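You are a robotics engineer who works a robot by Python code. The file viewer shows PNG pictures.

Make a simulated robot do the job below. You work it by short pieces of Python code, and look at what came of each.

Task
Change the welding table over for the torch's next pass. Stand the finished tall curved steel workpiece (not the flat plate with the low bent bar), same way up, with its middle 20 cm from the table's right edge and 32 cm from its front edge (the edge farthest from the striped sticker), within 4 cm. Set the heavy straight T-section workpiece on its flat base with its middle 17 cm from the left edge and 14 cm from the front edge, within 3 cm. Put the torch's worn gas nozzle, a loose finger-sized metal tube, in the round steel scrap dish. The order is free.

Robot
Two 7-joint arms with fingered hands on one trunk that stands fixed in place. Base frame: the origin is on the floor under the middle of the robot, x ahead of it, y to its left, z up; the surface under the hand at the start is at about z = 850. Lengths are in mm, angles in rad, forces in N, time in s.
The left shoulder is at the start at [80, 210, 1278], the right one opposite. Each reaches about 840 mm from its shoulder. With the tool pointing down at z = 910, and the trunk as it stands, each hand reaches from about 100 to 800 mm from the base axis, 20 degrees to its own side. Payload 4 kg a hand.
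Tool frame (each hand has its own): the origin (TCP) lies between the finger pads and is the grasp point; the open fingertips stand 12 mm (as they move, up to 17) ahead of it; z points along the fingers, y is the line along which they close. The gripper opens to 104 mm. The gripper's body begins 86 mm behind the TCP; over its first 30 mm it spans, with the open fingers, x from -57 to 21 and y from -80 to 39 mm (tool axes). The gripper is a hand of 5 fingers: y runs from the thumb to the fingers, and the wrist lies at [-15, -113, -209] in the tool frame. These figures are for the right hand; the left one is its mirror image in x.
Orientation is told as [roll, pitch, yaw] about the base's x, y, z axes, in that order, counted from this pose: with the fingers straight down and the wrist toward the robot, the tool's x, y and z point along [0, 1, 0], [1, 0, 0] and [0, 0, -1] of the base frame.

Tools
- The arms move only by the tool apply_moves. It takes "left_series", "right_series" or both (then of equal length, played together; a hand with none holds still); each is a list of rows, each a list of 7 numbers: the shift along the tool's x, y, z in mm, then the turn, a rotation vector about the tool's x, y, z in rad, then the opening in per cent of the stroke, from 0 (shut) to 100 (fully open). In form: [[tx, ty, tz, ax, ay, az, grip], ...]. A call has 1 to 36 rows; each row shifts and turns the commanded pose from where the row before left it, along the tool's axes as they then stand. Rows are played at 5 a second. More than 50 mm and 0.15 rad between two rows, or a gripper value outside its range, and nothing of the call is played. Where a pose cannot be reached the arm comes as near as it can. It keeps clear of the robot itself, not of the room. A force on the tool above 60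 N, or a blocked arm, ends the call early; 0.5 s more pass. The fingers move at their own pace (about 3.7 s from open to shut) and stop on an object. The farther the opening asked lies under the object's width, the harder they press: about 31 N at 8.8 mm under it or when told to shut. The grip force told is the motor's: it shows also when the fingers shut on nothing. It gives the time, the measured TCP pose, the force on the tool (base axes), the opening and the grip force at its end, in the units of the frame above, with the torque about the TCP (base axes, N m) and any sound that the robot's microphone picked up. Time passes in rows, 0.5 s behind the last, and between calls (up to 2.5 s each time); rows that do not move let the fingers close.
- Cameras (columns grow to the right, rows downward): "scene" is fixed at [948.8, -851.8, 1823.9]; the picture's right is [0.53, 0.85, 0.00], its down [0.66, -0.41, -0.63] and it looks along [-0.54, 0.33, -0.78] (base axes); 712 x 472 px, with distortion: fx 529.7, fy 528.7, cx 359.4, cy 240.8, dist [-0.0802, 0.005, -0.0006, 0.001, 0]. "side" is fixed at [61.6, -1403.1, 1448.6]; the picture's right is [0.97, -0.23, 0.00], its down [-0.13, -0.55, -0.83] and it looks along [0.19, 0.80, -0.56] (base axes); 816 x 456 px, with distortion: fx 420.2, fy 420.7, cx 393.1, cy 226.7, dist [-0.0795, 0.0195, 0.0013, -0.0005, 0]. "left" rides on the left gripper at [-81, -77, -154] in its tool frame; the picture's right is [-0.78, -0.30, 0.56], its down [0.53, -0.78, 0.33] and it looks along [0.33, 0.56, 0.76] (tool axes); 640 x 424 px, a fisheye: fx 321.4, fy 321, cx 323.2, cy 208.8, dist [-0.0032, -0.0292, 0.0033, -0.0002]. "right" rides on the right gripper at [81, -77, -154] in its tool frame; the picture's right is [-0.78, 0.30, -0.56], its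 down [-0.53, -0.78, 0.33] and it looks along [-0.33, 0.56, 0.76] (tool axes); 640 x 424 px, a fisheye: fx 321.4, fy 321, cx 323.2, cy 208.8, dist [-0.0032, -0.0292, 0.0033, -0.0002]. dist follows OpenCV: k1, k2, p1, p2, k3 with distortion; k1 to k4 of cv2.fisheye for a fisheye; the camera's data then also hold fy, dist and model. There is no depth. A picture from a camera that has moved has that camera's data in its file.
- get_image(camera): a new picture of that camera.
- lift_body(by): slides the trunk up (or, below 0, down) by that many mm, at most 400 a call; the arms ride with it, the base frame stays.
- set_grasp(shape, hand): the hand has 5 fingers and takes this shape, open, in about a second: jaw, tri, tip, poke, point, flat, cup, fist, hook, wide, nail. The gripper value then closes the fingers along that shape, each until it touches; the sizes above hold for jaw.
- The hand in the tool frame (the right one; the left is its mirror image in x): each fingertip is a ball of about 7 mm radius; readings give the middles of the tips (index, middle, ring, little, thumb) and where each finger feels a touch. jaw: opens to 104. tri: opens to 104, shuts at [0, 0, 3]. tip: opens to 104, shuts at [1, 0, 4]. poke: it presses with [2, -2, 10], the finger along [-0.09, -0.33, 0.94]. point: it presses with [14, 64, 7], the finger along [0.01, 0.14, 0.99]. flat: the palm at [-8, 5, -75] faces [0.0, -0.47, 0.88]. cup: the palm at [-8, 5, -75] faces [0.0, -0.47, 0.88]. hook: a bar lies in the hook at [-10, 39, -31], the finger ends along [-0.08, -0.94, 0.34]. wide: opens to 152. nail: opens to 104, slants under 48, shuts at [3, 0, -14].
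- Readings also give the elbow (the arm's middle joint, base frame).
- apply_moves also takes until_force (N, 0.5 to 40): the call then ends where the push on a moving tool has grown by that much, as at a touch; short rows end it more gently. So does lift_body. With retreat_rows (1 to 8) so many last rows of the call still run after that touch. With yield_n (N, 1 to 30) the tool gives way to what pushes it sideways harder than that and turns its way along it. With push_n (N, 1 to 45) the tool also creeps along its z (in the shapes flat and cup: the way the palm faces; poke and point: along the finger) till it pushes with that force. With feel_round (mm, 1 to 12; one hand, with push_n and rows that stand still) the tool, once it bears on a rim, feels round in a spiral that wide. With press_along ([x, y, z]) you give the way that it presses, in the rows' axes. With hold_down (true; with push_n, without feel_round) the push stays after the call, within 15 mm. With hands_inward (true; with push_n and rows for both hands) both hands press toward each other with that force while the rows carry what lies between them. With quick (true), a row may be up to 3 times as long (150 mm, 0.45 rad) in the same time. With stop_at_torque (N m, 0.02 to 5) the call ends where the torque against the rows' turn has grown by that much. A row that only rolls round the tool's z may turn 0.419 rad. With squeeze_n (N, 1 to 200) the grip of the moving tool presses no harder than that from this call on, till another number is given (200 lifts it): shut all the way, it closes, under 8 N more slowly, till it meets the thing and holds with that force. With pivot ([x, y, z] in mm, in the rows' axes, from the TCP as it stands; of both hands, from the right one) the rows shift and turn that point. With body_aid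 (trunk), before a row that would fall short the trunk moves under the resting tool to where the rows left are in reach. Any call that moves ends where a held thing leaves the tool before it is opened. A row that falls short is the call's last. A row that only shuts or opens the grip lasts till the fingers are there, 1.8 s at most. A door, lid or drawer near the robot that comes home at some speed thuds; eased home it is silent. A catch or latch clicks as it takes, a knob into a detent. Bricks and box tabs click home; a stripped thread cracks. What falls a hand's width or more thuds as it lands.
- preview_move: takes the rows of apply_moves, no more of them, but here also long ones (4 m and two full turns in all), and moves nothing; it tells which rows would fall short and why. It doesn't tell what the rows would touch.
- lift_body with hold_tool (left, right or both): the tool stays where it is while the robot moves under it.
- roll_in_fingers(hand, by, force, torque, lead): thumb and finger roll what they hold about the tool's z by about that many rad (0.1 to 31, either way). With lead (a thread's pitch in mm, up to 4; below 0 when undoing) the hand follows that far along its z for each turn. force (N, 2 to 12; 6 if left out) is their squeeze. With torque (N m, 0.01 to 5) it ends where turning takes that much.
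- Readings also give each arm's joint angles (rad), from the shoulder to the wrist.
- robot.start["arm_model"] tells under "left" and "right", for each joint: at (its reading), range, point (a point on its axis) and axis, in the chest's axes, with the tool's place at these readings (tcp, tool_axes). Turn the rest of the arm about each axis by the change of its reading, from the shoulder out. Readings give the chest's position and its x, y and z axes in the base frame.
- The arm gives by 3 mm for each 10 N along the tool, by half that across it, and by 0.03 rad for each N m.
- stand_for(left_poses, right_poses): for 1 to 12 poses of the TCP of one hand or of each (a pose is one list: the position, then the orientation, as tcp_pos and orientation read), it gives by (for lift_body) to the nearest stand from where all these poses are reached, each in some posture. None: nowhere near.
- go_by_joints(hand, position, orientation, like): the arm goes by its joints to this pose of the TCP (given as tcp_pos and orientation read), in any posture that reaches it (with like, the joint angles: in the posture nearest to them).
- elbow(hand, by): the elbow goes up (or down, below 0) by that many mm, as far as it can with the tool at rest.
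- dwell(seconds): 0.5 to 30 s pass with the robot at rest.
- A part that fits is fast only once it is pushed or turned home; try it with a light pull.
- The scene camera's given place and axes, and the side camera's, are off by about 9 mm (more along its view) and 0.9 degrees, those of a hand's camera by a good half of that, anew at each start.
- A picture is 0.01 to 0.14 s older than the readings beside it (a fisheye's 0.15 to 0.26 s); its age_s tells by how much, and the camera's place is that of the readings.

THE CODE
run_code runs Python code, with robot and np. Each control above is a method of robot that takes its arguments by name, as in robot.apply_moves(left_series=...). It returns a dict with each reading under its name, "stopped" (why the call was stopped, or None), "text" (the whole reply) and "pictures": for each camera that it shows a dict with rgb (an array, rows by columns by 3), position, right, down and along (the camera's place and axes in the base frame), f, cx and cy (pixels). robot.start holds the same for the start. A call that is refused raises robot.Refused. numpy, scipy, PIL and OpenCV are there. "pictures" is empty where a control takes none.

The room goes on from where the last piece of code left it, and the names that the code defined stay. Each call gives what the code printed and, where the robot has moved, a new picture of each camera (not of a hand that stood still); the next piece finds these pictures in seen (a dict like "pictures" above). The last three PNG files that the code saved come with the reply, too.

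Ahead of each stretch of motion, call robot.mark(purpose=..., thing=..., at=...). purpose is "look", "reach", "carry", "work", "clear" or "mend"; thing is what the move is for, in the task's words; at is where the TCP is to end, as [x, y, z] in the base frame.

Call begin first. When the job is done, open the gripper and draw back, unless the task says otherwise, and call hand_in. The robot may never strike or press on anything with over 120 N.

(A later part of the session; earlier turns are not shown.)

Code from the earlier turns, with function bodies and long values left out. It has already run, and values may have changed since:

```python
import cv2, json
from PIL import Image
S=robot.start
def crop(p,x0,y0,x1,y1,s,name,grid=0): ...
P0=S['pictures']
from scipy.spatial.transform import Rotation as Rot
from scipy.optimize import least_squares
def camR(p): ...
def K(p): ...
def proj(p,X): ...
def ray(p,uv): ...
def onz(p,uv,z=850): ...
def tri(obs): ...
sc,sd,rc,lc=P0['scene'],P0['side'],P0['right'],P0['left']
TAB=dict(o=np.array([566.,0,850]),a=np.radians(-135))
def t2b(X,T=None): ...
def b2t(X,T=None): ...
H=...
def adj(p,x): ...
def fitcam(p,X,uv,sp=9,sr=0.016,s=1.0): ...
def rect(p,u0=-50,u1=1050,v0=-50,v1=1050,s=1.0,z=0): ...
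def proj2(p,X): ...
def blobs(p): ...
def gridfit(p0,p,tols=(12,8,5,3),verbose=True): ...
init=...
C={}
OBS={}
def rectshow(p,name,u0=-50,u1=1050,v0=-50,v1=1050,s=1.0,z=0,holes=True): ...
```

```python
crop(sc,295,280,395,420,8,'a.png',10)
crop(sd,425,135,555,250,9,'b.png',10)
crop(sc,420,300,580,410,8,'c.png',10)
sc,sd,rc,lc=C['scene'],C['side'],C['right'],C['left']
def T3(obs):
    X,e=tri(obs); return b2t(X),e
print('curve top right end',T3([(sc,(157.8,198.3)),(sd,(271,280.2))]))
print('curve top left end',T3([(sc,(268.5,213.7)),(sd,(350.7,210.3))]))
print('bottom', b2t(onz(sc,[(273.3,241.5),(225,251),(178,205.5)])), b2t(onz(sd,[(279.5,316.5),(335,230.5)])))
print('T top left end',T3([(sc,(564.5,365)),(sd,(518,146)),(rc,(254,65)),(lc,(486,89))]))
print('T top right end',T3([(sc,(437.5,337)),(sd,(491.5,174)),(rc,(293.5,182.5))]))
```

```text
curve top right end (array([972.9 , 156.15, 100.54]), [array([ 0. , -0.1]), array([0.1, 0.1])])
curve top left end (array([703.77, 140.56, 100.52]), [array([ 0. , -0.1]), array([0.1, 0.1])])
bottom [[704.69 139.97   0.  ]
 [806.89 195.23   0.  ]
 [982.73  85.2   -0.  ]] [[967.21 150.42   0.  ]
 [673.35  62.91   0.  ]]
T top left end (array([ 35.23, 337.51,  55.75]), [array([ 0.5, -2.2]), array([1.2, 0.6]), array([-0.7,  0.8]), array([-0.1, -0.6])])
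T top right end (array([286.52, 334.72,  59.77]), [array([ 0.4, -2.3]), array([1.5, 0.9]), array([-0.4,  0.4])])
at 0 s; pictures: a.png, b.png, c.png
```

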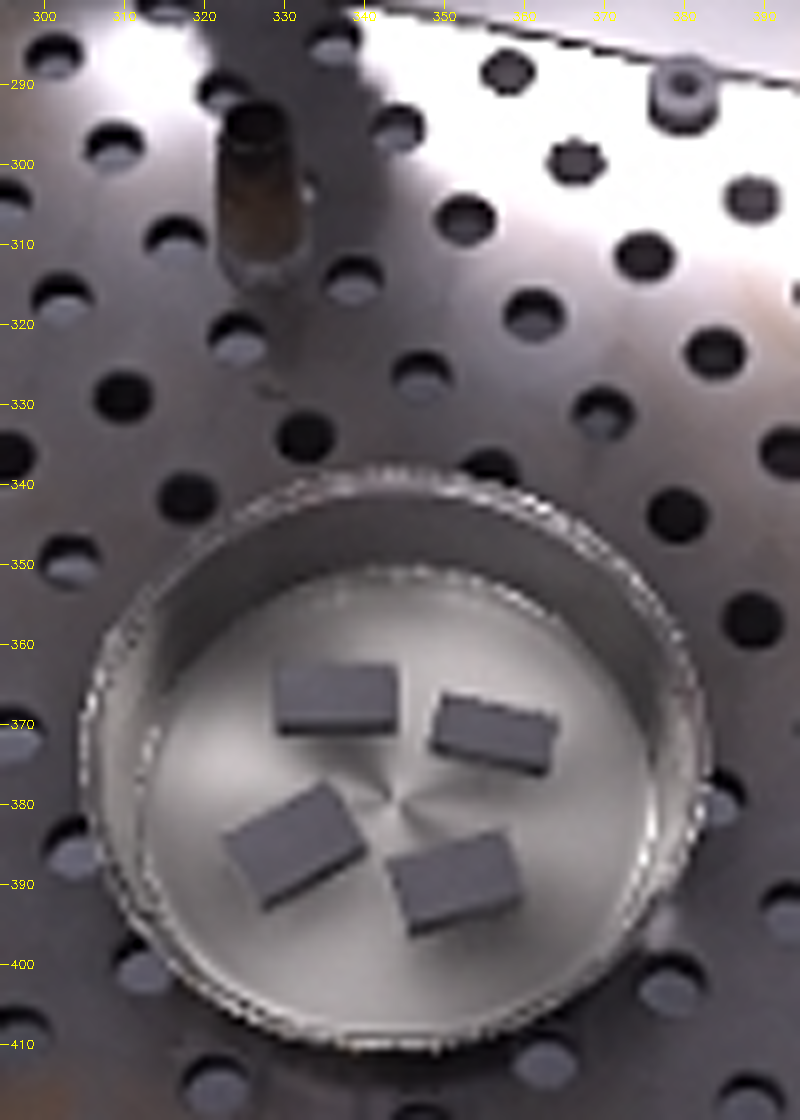

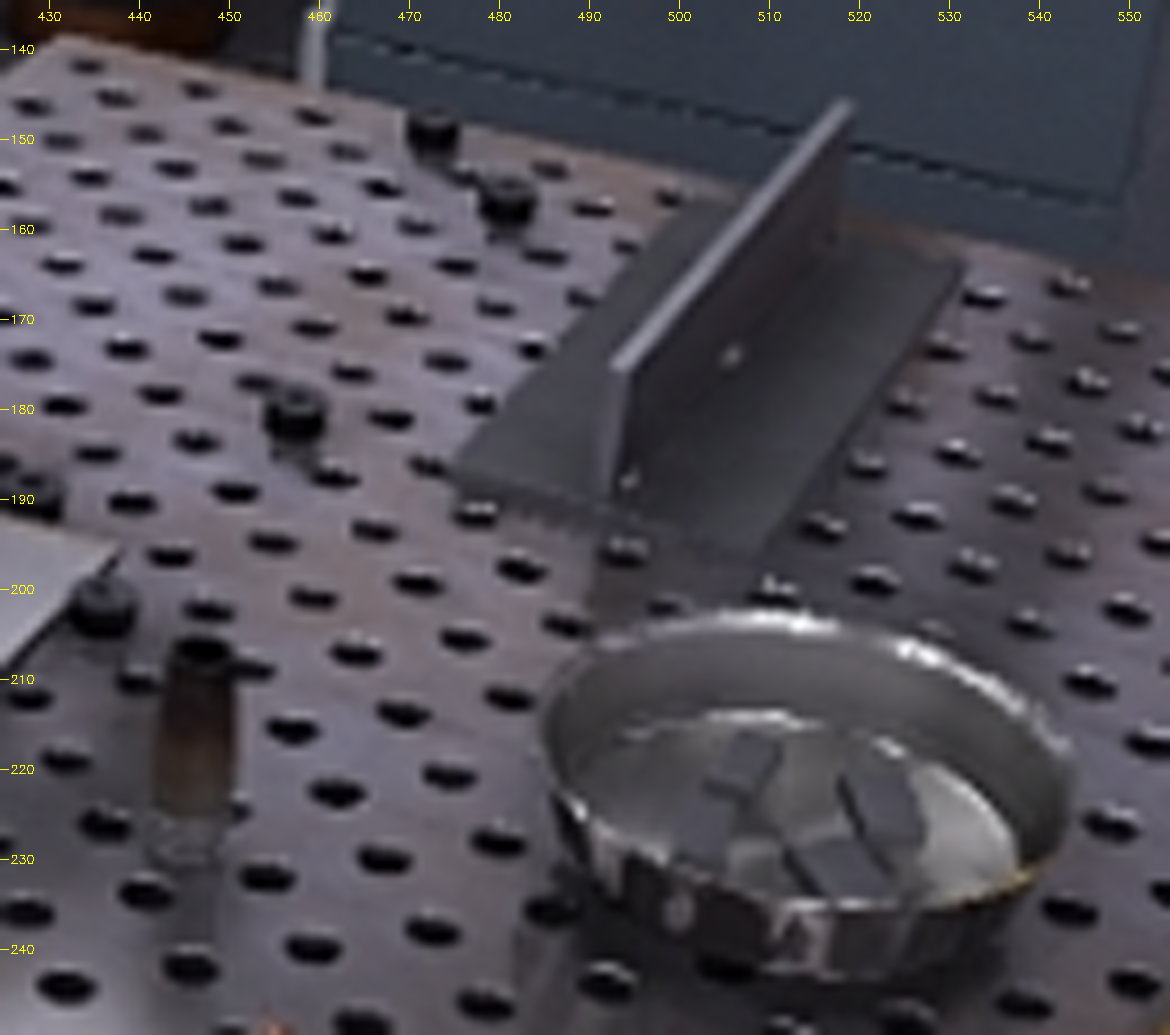

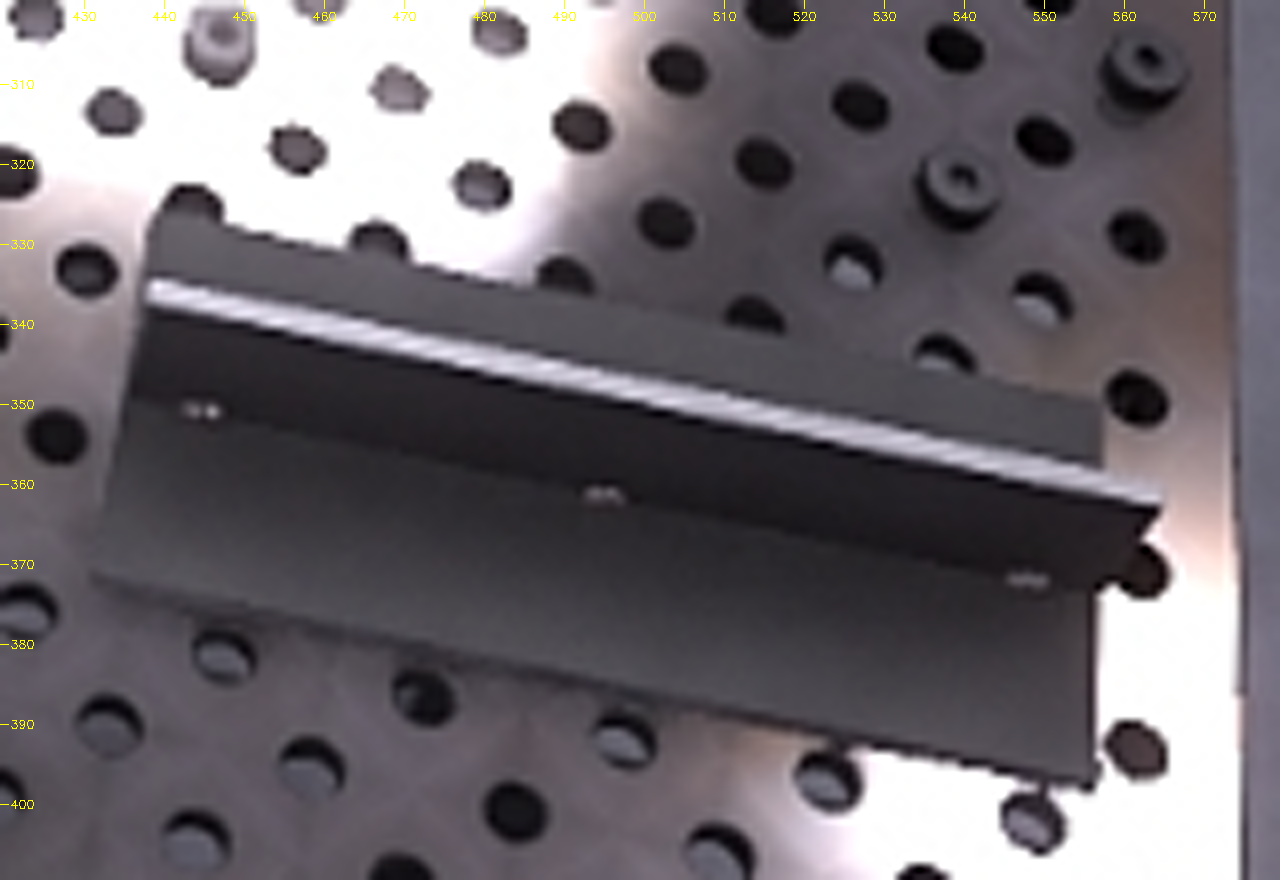

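```python
print('T top left end',T3([(sc,(564.7,361.6)),(sd,(518.3,146)),(rc,(254,65)),(lc,(486,89))]))
print('T top right end',T3([(sc,(437.7,335.6)),(sd,(493.7,175)),(rc,(293.5,182.5))]))
for z in (6,8): print('T base',z,b2t(onz(sc,[(439,326),(557.3,350),(556.3,396.3),(430.5,371)],850+z)))
print('nozzle top',T3([(sc,(326.4,295.3)),(sd,(447,206.8))]))
print('nozzle base',T3([(sc,(327.5,311)),(sd,(445.5,228.5))]))
print('dish centre',b2t(onz(sc,[(344,379.5)],852)))
print('pin top',T3([(sc,(447,303.5)),(sd,(457.3,178.7)),(rc,(219.5,198))]))
# dish rim
rs=np.array([(305,372),(345,339),(383,375),(344,410),(316,350),(372,349),(316,400),(372,400)]); rd=np.array([(484.5,215),(510,203),(544,222),(520,235.2),(492,227.5),(535,211.5)])
def f(x):
    return np.r_[np.linalg.norm(b2t(onz(sc,rs,850+x[2]))[:,:2]-x[:2],axis=1)-x[3],np.linalg.norm(b2t(onz(sd,rd,850+x[2]))[:,:2]-x[:2],axis=1)-x[3]]
print('dish rim',least_squares(f,[450,445,35,75]).x)
# curved piece top arc
a1=b2t(onz(sc,[(157.8,198.3),(170,209.8),(190,219),(205,222.5),(222,223.3),(240,221.7),(255,218.3),(268.5,213.7)],950.5))
a2=b2t(onz(sd,[(271,280.2),(290,275),(310,266.5),(330,254.3),(345,239.5),(352,222),(350.7,210.3)],950.5))
A=np.r_[a1,a2][:,:2]; print(A)
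r=least_squares(lambda x:np.linalg.norm(A-x[:2],axis=1)-x[2],[840,0,200]); print(r.x,r.fun)
print('flange',b2t(onz(sc,[(178,205.5)],850+50)),b2t(onz(sd,[(335,230.5)],850+50)))
for z in (0,5,20,30,40,50,60,70):
    a=b2t(onz(sc,[(178,205.5),(186,213),(197,219.5),(170.5,209)],850+z))[:,:2]; b=b2t(onz(sd,[(335,230.5),(335,242),(331.5,250.5),(348,229)],850+z))[:,:2]
    d=np.r_[a,b]-r.x[:2]
    print(z,np.linalg.norm(d,axis=1),np.degrees(np.arctan2(d[:,1],d[:,0])))
d=A-r.x[:2];print(np.degrees(np.arctan2(d[:,1],d[:,0])))
# joint table pose
def ftab(x):
    T=dict(o=x[:3],a=x[3]); out=[[(x[2]-850)/3]]
    for i,k in enumerate(OBS):
        y=x[4+6*i:10+6*i]; s=1 if k in('scene','side') else 0.55
        out+= [((proj(adj(P0[k],y),t2b(OBS[k][0],T))-OBS[k][1])/0.3).ravel(),y[:3]/(6*s),y[3:]/(0.009*s)]
    return np.concatenate(out)
rr=least_squares(ftab,np.r_[566,0,850,np.radians(-135),np.zeros(24)],x_scale='jac')
print(rr.x[:3],np.degrees(rr.x[3]),np.sqrt(np.diag(np.linalg.inv(rr.jac.T@rr.jac)))[:4])
```

```text
T top left end (array([ 36.34, 335.73,  58.05]), [array([ 0.1, -0.3]), array([ 0.4, -0.1]), array([-0.8,  0.4]), array([ 0.2, -0.6])])
T top right end (array([286.11, 336.43,  59.4 ]), [array([0.3, 0. ]), array([-0.1,  0.1]), array([0.3, 0.1])])
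T base 6 [[284.8  281.49   6.  ]
 [ 35.59 282.1    6.  ]
 [ 36.67 386.79   6.  ]
 [286.83 388.76   6.  ]]
T base 8 [[284.89 282.71   8.  ]
 [ 36.18 283.32   8.  ]
 [ 37.26 387.79   8.  ]
 [286.92 389.76   8.  ]]
nozzle top (array([524.89, 300.14,  66.31]), [array([ 0. , -0.2]), array([0.1, 0.1])])
nozzle base (array([525.16, 300.19,   2.98]), [array([-0.1,  0.3]), array([-0.2, -0.2])])
dish centre [[451.23 445.12   2.  ]]
pin top (array([275.94, 224.08,  11.98]), [array([ 0. , -0.4]), array([0. , 0.3]), array([ 0.2, -0.3])])
dish rim [449.37 448.99  40.45  74.14]
[[972.84 156.33]
 [927.96 183.12]
 [870.68 198.26]
 [833.19 199.92]
 [795.03 193.04]
 [757.57 178.97]
 [728.49 161.35]
 [703.69 140.9 ]
 [972.8  155.9 ]
 [944.02 175.66]
 [906.06 191.28]
 [856.98 200.49]
 [801.96 196.34]
 [741.46 170.79]
 [703.54 140.16]]
[846.91  -0.95 201.28] [ 0.19 -0.16 -0.66  0.05 -0.47 -0.4  -0.37  0.29 -0.16  0.26 -0.16  0.4   1.06  0.25 -0.11]
flange [[949.47 125.56  50.  ]] [[729.64 110.68  50.  ]]
0 [160.84 148.17 136.89 180.8  184.94 163.73 148.68 214.89] [ 32.39  45.3   60.45  34.35 159.8  144.95 133.56 155.76]
5 [160.28 148.83 138.86 180.31 181.42 162.13 148.55 211.57] [ 34.24  47.23  62.3   36.   157.77 142.56 130.98 153.99]
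20 [159.61 151.79 145.59 179.72 172.34 159.08 149.99 202.89] [ 39.86  52.9   67.55  40.97 151.22 135.18 123.28 148.34]
30 [160.01 154.57 150.7  180.08 167.63 158.55 152.41 198.28] [ 43.61  56.53  70.77  44.29 146.5  130.15 118.28 144.32]
40 [161.1  157.94 156.26 181.04 164.13 159.24 155.96 194.69] [ 47.32  60.03  73.76  47.58 141.55 125.13 113.48 140.13]
50 [162.86 161.87 162.21 182.59 161.91 161.14 160.54 192.17] [ 50.97  63.36  76.55  50.83 136.41 120.19 108.92 135.81]
60 [165.25 166.33 168.52 184.72 161.01 164.21 166.08 190.78] [ 54.52  66.53  79.13  54.01 131.18 115.4  104.64 131.4 ]
70 [168.27 171.26 175.14 187.41 161.46 168.38 172.49 190.52] [ 57.97  69.52  81.52  57.12 125.93 110.81 100.66 126.95]
[ 51.32  66.24  83.2   93.91 104.97 116.41 126.12 135.28  51.25  61.19  72.9   87.14 102.84 121.55 135.46]
[565.7    4.45 850.91] -134.9421086467427 [2.52 2.21 1.71 0.  ]
at 0 s; pictures: none, as the robot has not moved
```

```python
TAB=dict(o=rr.x[:3].copy(),a=rr.x[3])
for i,k in enumerate(OBS): C[k]=adj(P0[k],rr.x[4+6*i:10+6*i])
sc,sd,rc,lc=C['scene'],C['side'],C['right'],C['left']
R0=np.array([[0,1,0],[1,0,0],[0,0,-1.]]).T
def o2R(o): return Rot.from_euler('xyz',o).as_matrix()@R0
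def R2o(R): return Rot.from_matrix(R@R0.T).as_euler('xyz')
def pose(r,h='right'): return np.array(r[h+'_tcp_pos'],float),o2R(r[h+'_orientation'])
def tips(r,h='right'):
    p,R=pose(r,h); return p+np.array(r[h+'_fingertips'])@R.T
def over(p,X,box,s,name,rgb=None,col=(0,255,0),grid=10):
    x0,y0,x1,y1=box
    crop(p['rgb'] if rgb is None else rgb,x0,y0,x1,y1,s,name,grid)
    im=np.array(Image.open(name))
    for u,v in proj(p,X): cv2.circle(im,(int((u-x0+.5)*s),int((v-y0+.5)*s)),2,col,-1)
    Image.fromarray(im).save(name)
X=np.r_[tips(S),tips(S,'left')]
over(sc,X,(360,110,670,210),5,'a.png',grid=20)
over(sd,X,(370,20,480,100),10,'b.png')
def rows_between(poses,grips):
    out=[]
    for (p0,Ra),(p1,Rb),g in zip(poses[:-1],poses[1:],grips):
        out.append([*map(float,Ra.T@(p1-p0)),*map(float,Rot.from_matrix(Ra.T@Rb).as_rotvec()),float(g)])
    return out
def TP(u,v,z,dyaw=0): return t2b([u,v,z]),o2R([0,0,TAB['a']+np.pi/2+np.radians(dyaw)])
W=[pose(S),TP(159,336,110),TP(159,336,32),TP(159,336,70),TP(168,140,70),TP(168,140,32),TP(168,140,110),TP(525,300,120),TP(525,300,45),TP(525,300,110),TP(450,447,110),TP(450,447,47),TP(450,447,150),TP(835,200,160,3),TP(835,200,75,3),TP(835,200,110,3),TP(798,351,110,3),TP(798,351,75,3),TP(798,351,200,3)]
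pr=robot.preview_move(right_series=rows_between(W,[50]*len(W)))
print(pr['text'])
for w in W: print(w[0],R2o(w[1]))
```

```text
every row is in reach
right fingertips at the last pose, as now bent (base frame): [[297.0, -843.0, 1048.0], [287.0, -856.0, 1047.0], [275.0, -869.0, 1051.0], [264.0, -878.0, 1070.0], [206.0, -769.0, 1049.0]]
[ 367.7 -397.7 1167.1] [ 0.  0. -0.]
[ 691.21 -345.44  960.91] [ 0.    0.   -0.78]
[ 691.21 -345.44  882.91] [ 0.    0.   -0.78]
[ 691.21 -345.44  920.91] [ 0.    0.   -0.78]
[ 546.12 -213.35  920.91] [ 0.    0.   -0.78]
[ 546.12 -213.35  882.91] [ 0.    0.   -0.78]
[ 546.12 -213.35  960.91] [ 0.    0.   -0.78]
[ 407.19 -579.07  970.91] [ 0.    0.   -0.78]
[ 407.19 -579.07  895.91] [ 0.    0.   -0.78]
[ 407.19 -579.07  960.91] [ 0.    0.   -0.78]
[ 564.22 -629.82  960.91] [ 0.    0.   -0.78]
[ 564.22 -629.82  897.91] [ 0.    0.   -0.78]
[ 564.22 -629.82 1000.91] [ 0.    0.   -0.78]
[ 117.43 -727.85 1010.91] [ 0.    0.   -0.73]
[ 117.43 -727.85  925.91] [ 0.    0.   -0.73]
[ 117.43 -727.85  960.91] [ 0.    0.   -0.73]
[ 250.45 -808.33  960.91] [ 0.    0.   -0.73]
[ 250.45 -808.33  925.91] [ 0.    0.   -0.73]
[ 250.45 -808.33 1050.91] [ 0.    0.   -0.73]
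at 0 s; pictures: scene, side, a.png, b.png
```

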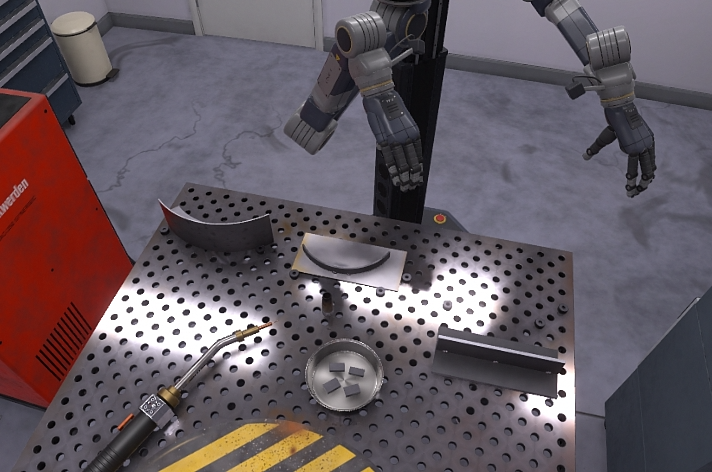

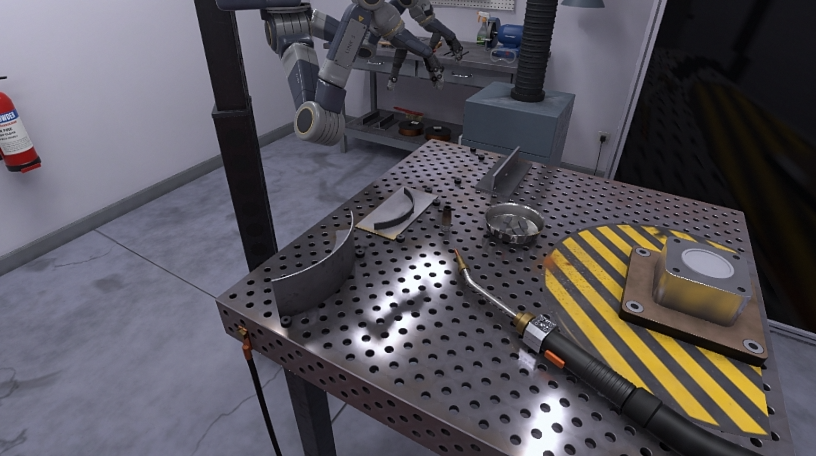

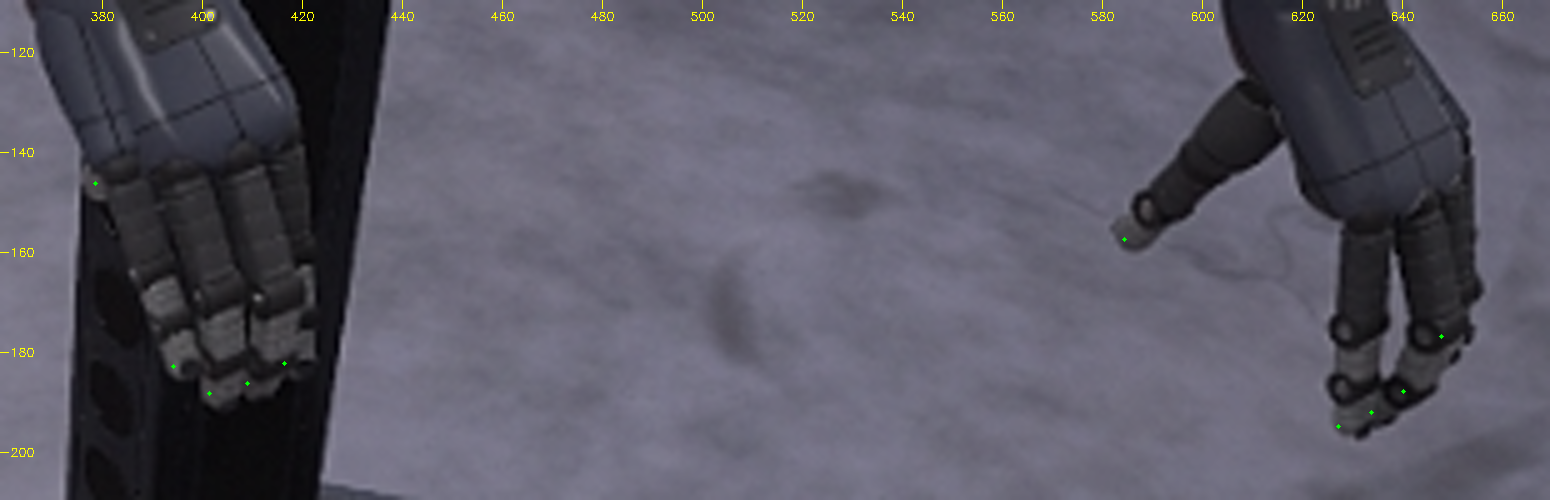

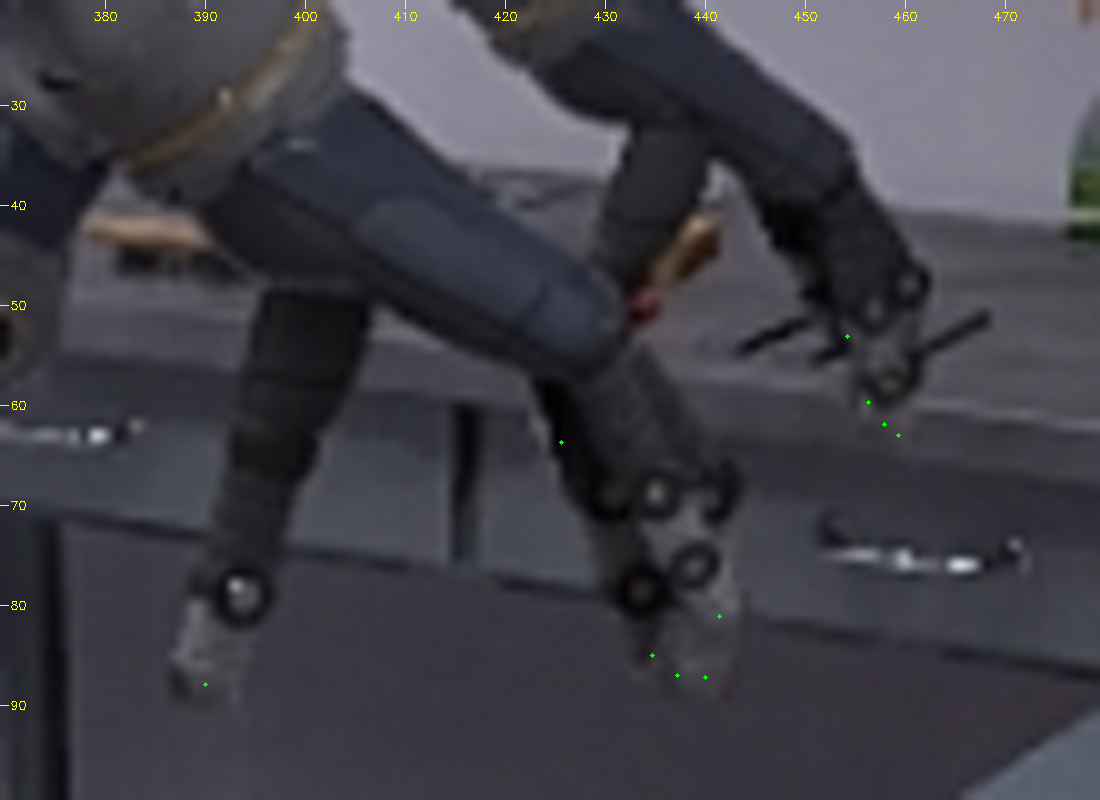

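```python
from scipy.spatial.transform import Slerp
from math import comb
CMD=[pose(S)[0],pose(S)[1],100.]
LOG=[]
def bez(P,n=200):
    P=np.array(P,float); m=len(P)-1; t=np.linspace(0,1,n)[:,None]
    return sum(comb(m,i)*t**i*(1-t)**(m-i)*P[i] for i in range(m+1))
def rounded(P,rad):
    P=[np.array(p,float) for p in P]; out=[P[0][None]]
    rad=[rad]*len(P) if np.isscalar(rad) else [0]+list(rad)
    for i in range(1,len(P)-1):
        a=P[i-1]-P[i]; b=P[i+1]-P[i]; la,lb=np.linalg.norm(a),np.linalg.norm(b)
        ra=min(rad[i],la*(1 if i==1 else .5)); rb=min(rad[i],lb*(1 if i==len(P)-2 else .5))
        out.append(bez([P[i]+a/la*ra,P[i],P[i]+b/lb*rb],40))
    out.append(P[-1][None]); return np.concatenate(out)
def plan(curve,R1,g1,n,gspan=(0,1),rspan=(0,1)):
    L=np.r_[0,np.cumsum(np.linalg.norm(np.diff(curve,axis=0),axis=1))]
    t=np.arange(n+1)/n; s=t*t*(3-2*t)
    pts=np.c_[[np.interp(s*L[-1],L,curve[:,i]) for i in range(3)]].T
    sl=Slerp([0,1],Rot.from_matrix([CMD[1],R1])); tr=np.clip((t-rspan[0])/(rspan[1]-rspan[0]),0,1)
    Rs=sl(tr*tr*(3-2*tr)).as_matrix()
    g=CMD[2]+(g1-CMD[2])*np.clip((t[1:]-gspan[0])/(gspan[1]-gspan[0]),0,1)
    rows=rows_between(list(zip(pts,Rs)),g); A=np.array(rows)
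    print('max step',np.linalg.norm(A[:,:3],axis=1).max().round(1),np.linalg.norm(A[:,3:6],axis=1).max().round(3))
    return rows
def show(r):
    print('\n'.join(l for l in r['text'].split('\n') if not l.startswith(('left_','chest axes','trunk'))))
    print('table tcp',b2t(r['right_tcp_pos']),'cmd',b2t(CMD[0]))
def run(rows,**kw):
    global last
    r=robot.apply_moves(right_series=rows,**kw); last=r; LOG.append(r)
    if r['stopped']: CMD[0],CMD[1]=pose(r)
    else:
        for w in rows:
            CMD[0]=CMD[0]+CMD[1]@np.array(w[:3]); CMD[1]=CMD[1]@Rot.from_rotvec(w[3:6]).as_matrix()
    CMD[2]=rows[-1][6]; show(r); return r
p1,R1=TP(159,336,92)
rows=plan(bez([CMD[0],t2b([159,336,220]),p1]),R1,42,16,gspan=(0,0.8),rspan=(0,0.85))
print(robot.preview_move(right_series=rows)['text'])
robot.mark(purpose='reach',thing='heavy straight T-section workpiece',at=[float(x) for x in t2b([159,336,32])])
r=run(rows)
```

```text
max step 39.1 0.086
every row is in reach
right fingertips at the last pose, as now bent (base frame): [[736.0, -382.0, 941.0], [725.0, -394.0, 940.0], [713.0, -406.0, 944.0], [701.0, -416.0, 963.0], [649.0, -303.0, 941.0]]
time: 4.2
right_tcp_pos: [691.1, -345.6, 942.8]
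right_orientation: [0.001, 0.002, -0.778]
right_wrist_force: [-0.2, 0.3, -0.8]
right_torque: [-0.02, -0.01, -0.04]
right_gripper_width: 44.1
right_grip_force: 0.1
right_shape: jaw
right_fingertips: [[6.4, 29.2, 3.7], [-11.1, 29.2, 3.8], [-27.1, 30.3, -0.2], [-42.5, 32.3, -11.6], [0.0, -30.9, 2.9]]
right_joint angles: [0.499, 1.126, -1.101, 0.817, 0.375, -1.234, 1.086]
right_elbow: [306.5, -352.7, 1143.3]
right joints allow a turn about the tool's z of: [0.698, -1.571]
chest position: [4.3, -0.2, 1278.8]
table tcp [159.2  336.03  91.89] cmd [159. 336.  92.]
at 4 s; pictures: scene, right, side
```

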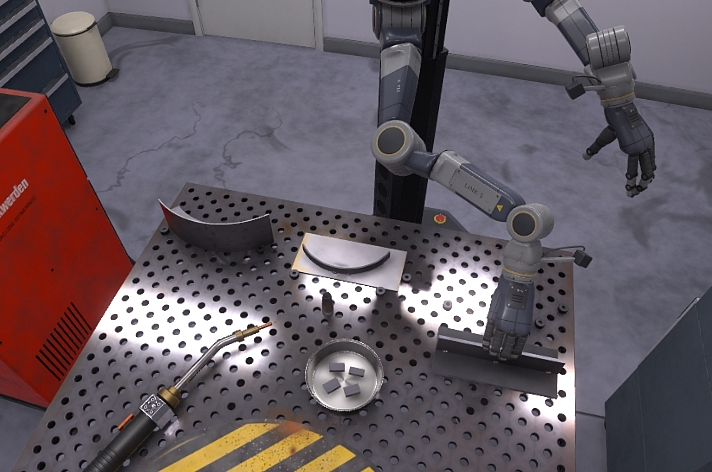

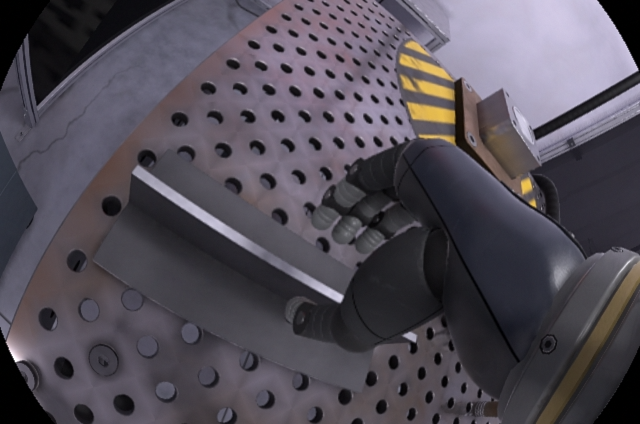

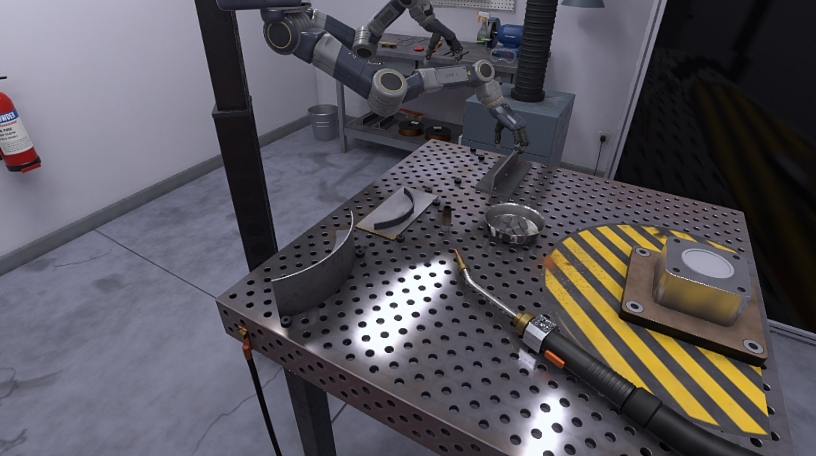

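```python
def madj(p,m):
    R=camR(p); return adj(p,np.r_[R.T@m[:3],R.T@m[3:]])
y=rr.x[4+12:10+12]; Rr=camR(P0['right']); MNT=np.r_[Rr@y[:3],Rr@y[3:]]
HV=[(P0['right'],OBS['right'])]
def addview(p):
    q,ob=gridfit(p,madj(p,MNT)); HV.append((p,ob)); return q
def refit():
    ks=['scene','side','left']
    def f(x):
        T=dict(o=x[:3],a=x[3]); out=[[(x[2]-850)/3]]
        for i,k in enumerate(ks):
            y=x[4+6*i:10+6*i]; s=1 if k in('scene','side') else 0.55
            out+= [((proj(adj(P0[k],y),t2b(OBS[k][0],T))-OBS[k][1])/0.3).ravel(),y[:3]/(6*s),y[3:]/(0.009*s)]
        m=x[22:28]; out+=[m[:3]/3.3,m[3:]/0.005]
        for i,(p,ob) in enumerate(HV):
            e=x[28+6*i:34+6*i]
            out+=[((proj(madj(p,m+e),t2b(ob[0],T))-ob[1])/0.3).ravel(),e[:3]/0.8,e[3:]/0.002]
        return np.concatenate(out)
    q=least_squares(f,np.r_[TAB['o'],TAB['a'],np.zeros(24+6*len(HV))],x_scale='jac')
    print(q.x[:3],np.degrees(q.x[3]),np.sqrt(np.diag(np.linalg.inv(q.jac.T@q.jac)))[:3],'mount',q.x[22:25],np.degrees(q.x[25:28]))
    return q.x
def adopt(x):
    global TAB,MNT,sc,sd,lc
    TAB=dict(o=x[:3].copy(),a=x[3]); MNT=x[22:28]
    for i,k in enumerate(['scene','side','left']): C[k]=adj(P0[k],x[4+6*i:10+6*i])
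    sc,sd,lc=C['scene'],C['side'],C['left']
q=addview(seen['right']); x=refit(); adopt(x)
q,_=gridfit(seen['right'],madj(seen['right'],MNT))
print(b2t(last['right_tcp_pos']))
Xm=t2b([(u,v,z) for u in np.linspace(36,286,11) for v,z in ((283.5,7),(388.5,7),(332.5,59),(339.5,59),(332.5,7))])
over(q,np.r_[Xm,tips(last)],(60,120,460,420),3.5,'a.png',grid=20)
```

```text
28 28 rms 0.19 [-3.2  -0.77 -5.9 ] [-0.51  0.22 -0.01] [13.03 15.33]
[566.74   2.64 851.35] -134.94220435010388 [2.11 1.39 1.71] mount [0.41 2.64 4.56] [ 0.03  0.47 -0.23]
28 28 rms 0.19 [-2.16 -2.58 -5.46] [-0.51  0.22 -0.01] [13.03 15.33]
[158.65 334.02  91.45]
at 4 s; pictures: a.png
```

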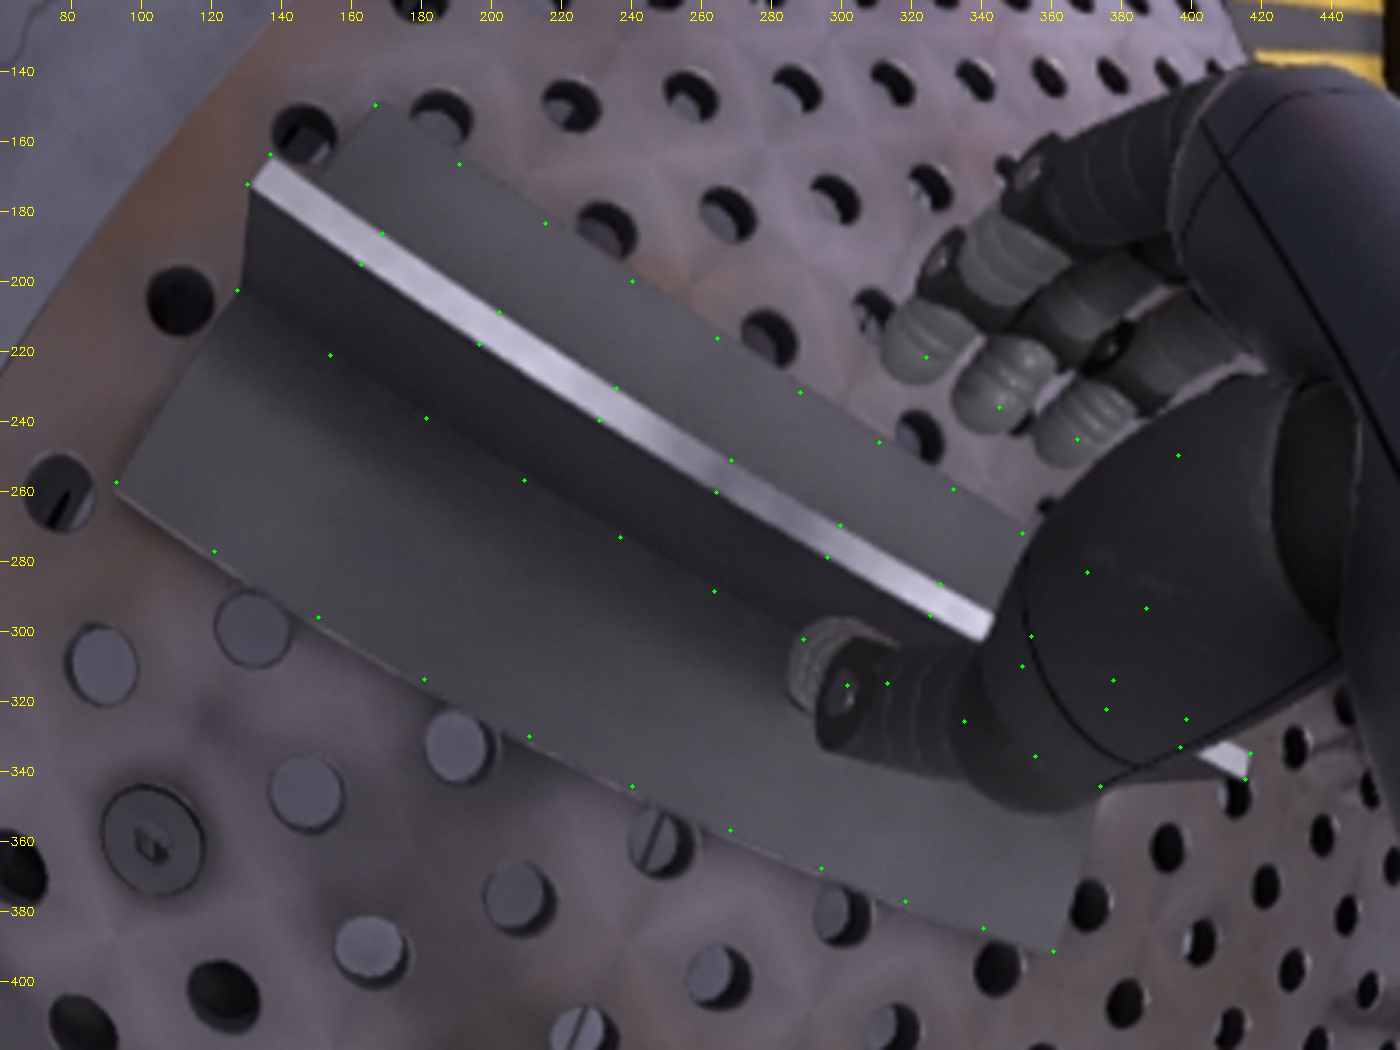

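```python
p1,R1=TP(158.5,336,32)
rows=plan(bez([CMD[0],p1]),R1,24,6,gspan=(0.3,1))+[[0,0,0,0,0,0,0]]*3
r=run(rows)
```

```text
max step 14.3 0.0
time: 7.7
right_tcp_pos: [694.6, -348.4, 884.7]
right_orientation: [0.001, -0.002, -0.776]
right_wrist_force: [4.6, -3.8, -0.2]
right_mean force: [3.8, -3.58, -0.24]
right_torque: [0.05, -0.11, 0.24]
right_gripper_width: 3.6
right_grip_force: 30.9
right_shape: jaw
right_fingertips: [[4.8, 6.0, 4.3], [-10.2, 7.0, 2.7], [-27.8, 6.8, 0.7], [-42.8, 6.4, -12.2], [1.0, -8.3, 1.1]]
right_touch: [[5.1, 2.0, 4.3], [-10.1, 2.3, 3.4], [-27.2, 1.8, 0.2], [-43.4, 2.6, -12.2], [1.0, -4.6, 0.9]]
right_joint angles: [0.45, 1.075, -1.138, 0.672, 0.354, -1.079, 1.124]
right_elbow: [303.1, -341.4, 1129.0]
right joints allow a turn about the tool's z of: [0.524, -1.396]
chest position: [5.4, -2.2, 1277.7]
table tcp [158.15 338.47  33.35] cmd [158.5 336.   32. ]
at 8 s; pictures: scene, right, side
```

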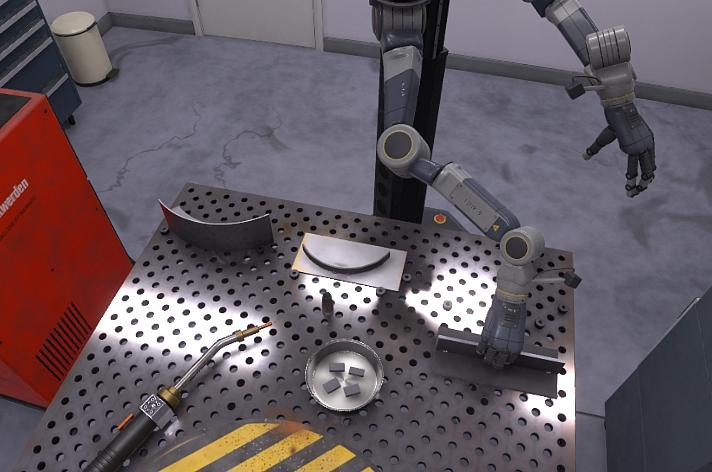

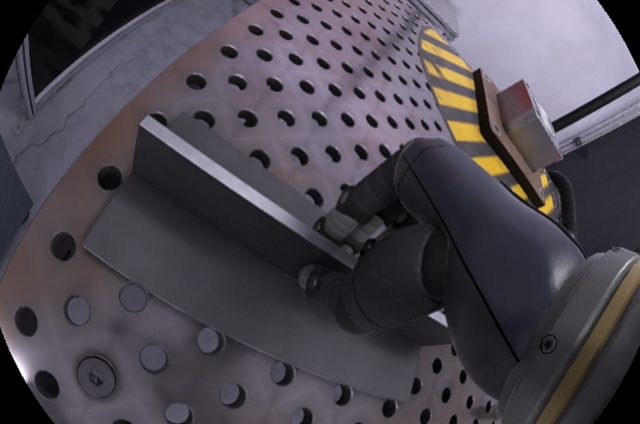

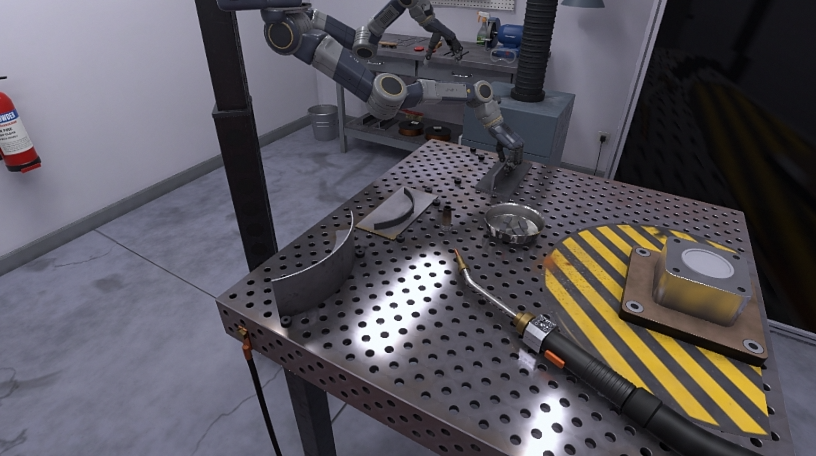

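```python
robot.mark(purpose='carry',thing='heavy straight T-section workpiece',at=[float(x) for x in t2b([167.5,142,33])])
p1,R1=TP(158.5,334,78)
r=run(plan(bez([CMD[0],p1]),R1,0,7))
```

```text
max step 9.8 0.0
time: 9.4
right_tcp_pos: [691.4, -345.6, 928.0]
right_orientation: [-0.001, 0.002, -0.783]
right_wrist_force: [0.0, 0.5, -0.3]
right_torque: [-0.02, -0.02, 0.01]
right_gripper_width: 0.0
right_grip_force: 31.0
right_shape: jaw
right_fingertips: [[5.4, 3.5, 3.7], [-11.0, 0.5, 1.8], [-26.9, 0.4, -2.4], [-42.3, 4.1, -12.8], [-0.8, 0.2, -1.7]]
right_joint angles: [0.492, 1.11, -1.108, 0.796, 0.363, -1.206, 1.1]
right_elbow: [306.4, -352.4, 1137.3]
right joints allow a turn about the tool's z of: [0.698, -1.571]
chest position: [5.4, -1.9, 1277.7]
stopped in row 7 (right hand): the held thing left the tool; the commanded pose is now the measured one
table tcp [158.43 334.23  76.65] cmd [158.43 334.23  76.65]
at 9 s; pictures: scene, right, side
```

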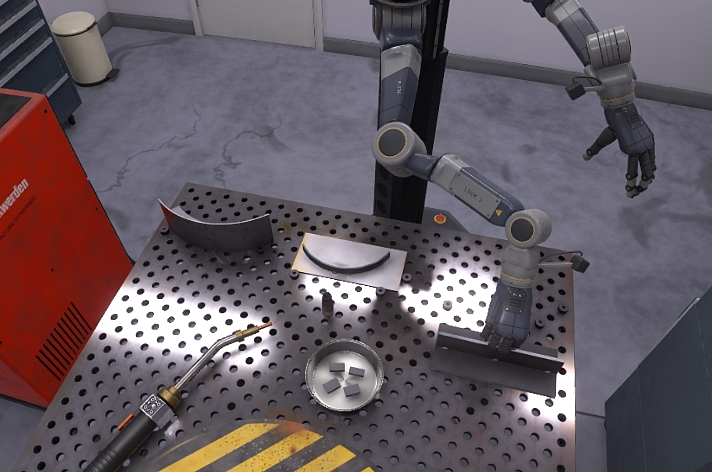

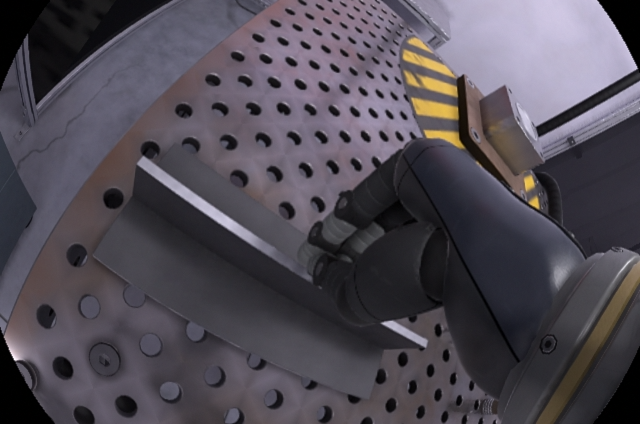

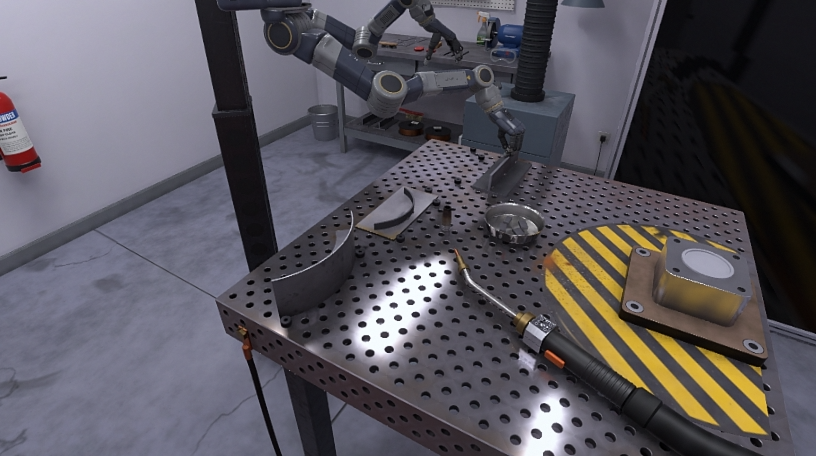

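```python
q=addview(seen['right'])
def now(k):
    p=dict(C[k]); p['rgb']=seen[k]['rgb']; return p
a=rectshow(now('scene'),None,0,320,250,420,4,z=59,holes=False); b=rectshow(q,None,0,320,250,420,4,z=59,holes=False)
Image.fromarray(np.r_[a,b]).save('a.png')
crop(LOG[1]['pictures']['right'] if LOG[1]['pictures'] else seen['right'],240,130,480,350,5,'b.png',20)
print(LOG[1]['pictures'].keys())
if LOG[1]['pictures']: crop(LOG[1]['pictures']['side'],465,100,545,200,10,'c.png',10)
print(LOG[2]['text'])
```

```text
29 29 rms 0.16 [-3.08 -0.38 -2.3 ] [-0.61  0.01  0.05] [12.99 15.3 ]
dict_keys([])
time: 9.4
left_tcp_pos: [577.9, -36.2, 1135.2]
left_orientation: [0.003, 0.004, 0.003]
left_wrist_force: [0.6, -0.2, 0.4]
left_torque: [0.01, 0.0, 0.03]
left_gripper_width: 103.7
left_grip_force: 0.0
left_shape: jaw
left_fingertips: [[-6.4, 57.7, 3.4], [11.2, 59.7, 3.5], [27.9, 59.9, 0.1], [42.7, 56.7, -19.2], [-0.2, -59.3, 1.7]]
left_joint angles: [-0.087, 1.239, -0.785, 1.323, 0.375, -1.789, 0.833]
left_elbow: [362.5, 202.2, 1166.8]
right_tcp_pos: [691.4, -345.6, 928.0]
right_orientation: [-0.001, 0.002, -0.783]
right_wrist_force: [0.0, 0.5, -0.3]
right_torque: [-0.02, -0.02, 0.01]
right_gripper_width: 0.0
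right_grip_force: 31.0
right_shape: jaw
right_fingertips: [[5.4, 3.5, 3.7], [-11.0, 0.5, 1.8], [-26.9, 0.4, -2.4], [-42.3, 4.1, -12.8], [-0.8, 0.2, -1.7]]
right_joint angles: [0.492, 1.11, -1.108, 0.796, 0.363, -1.206, 1.1]
right_elbow: [306.4, -352.4, 1137.3]
right joints allow a turn about the tool's z of: [0.698, -1.571]
trunk travel left (down, up): [-653.0, 187.0]
chest position: [5.4, -1.9, 1277.7]
chest axes: [[1.0, 0.0, -0.0041], [0.0, 1.0, 0.0013], [0.0041, -0.0013, 1.0]]
stopped in row 7 (right hand): the held thing left the tool; the commanded pose is now the measured one
at 9 s; pictures: a.png, b.png
```

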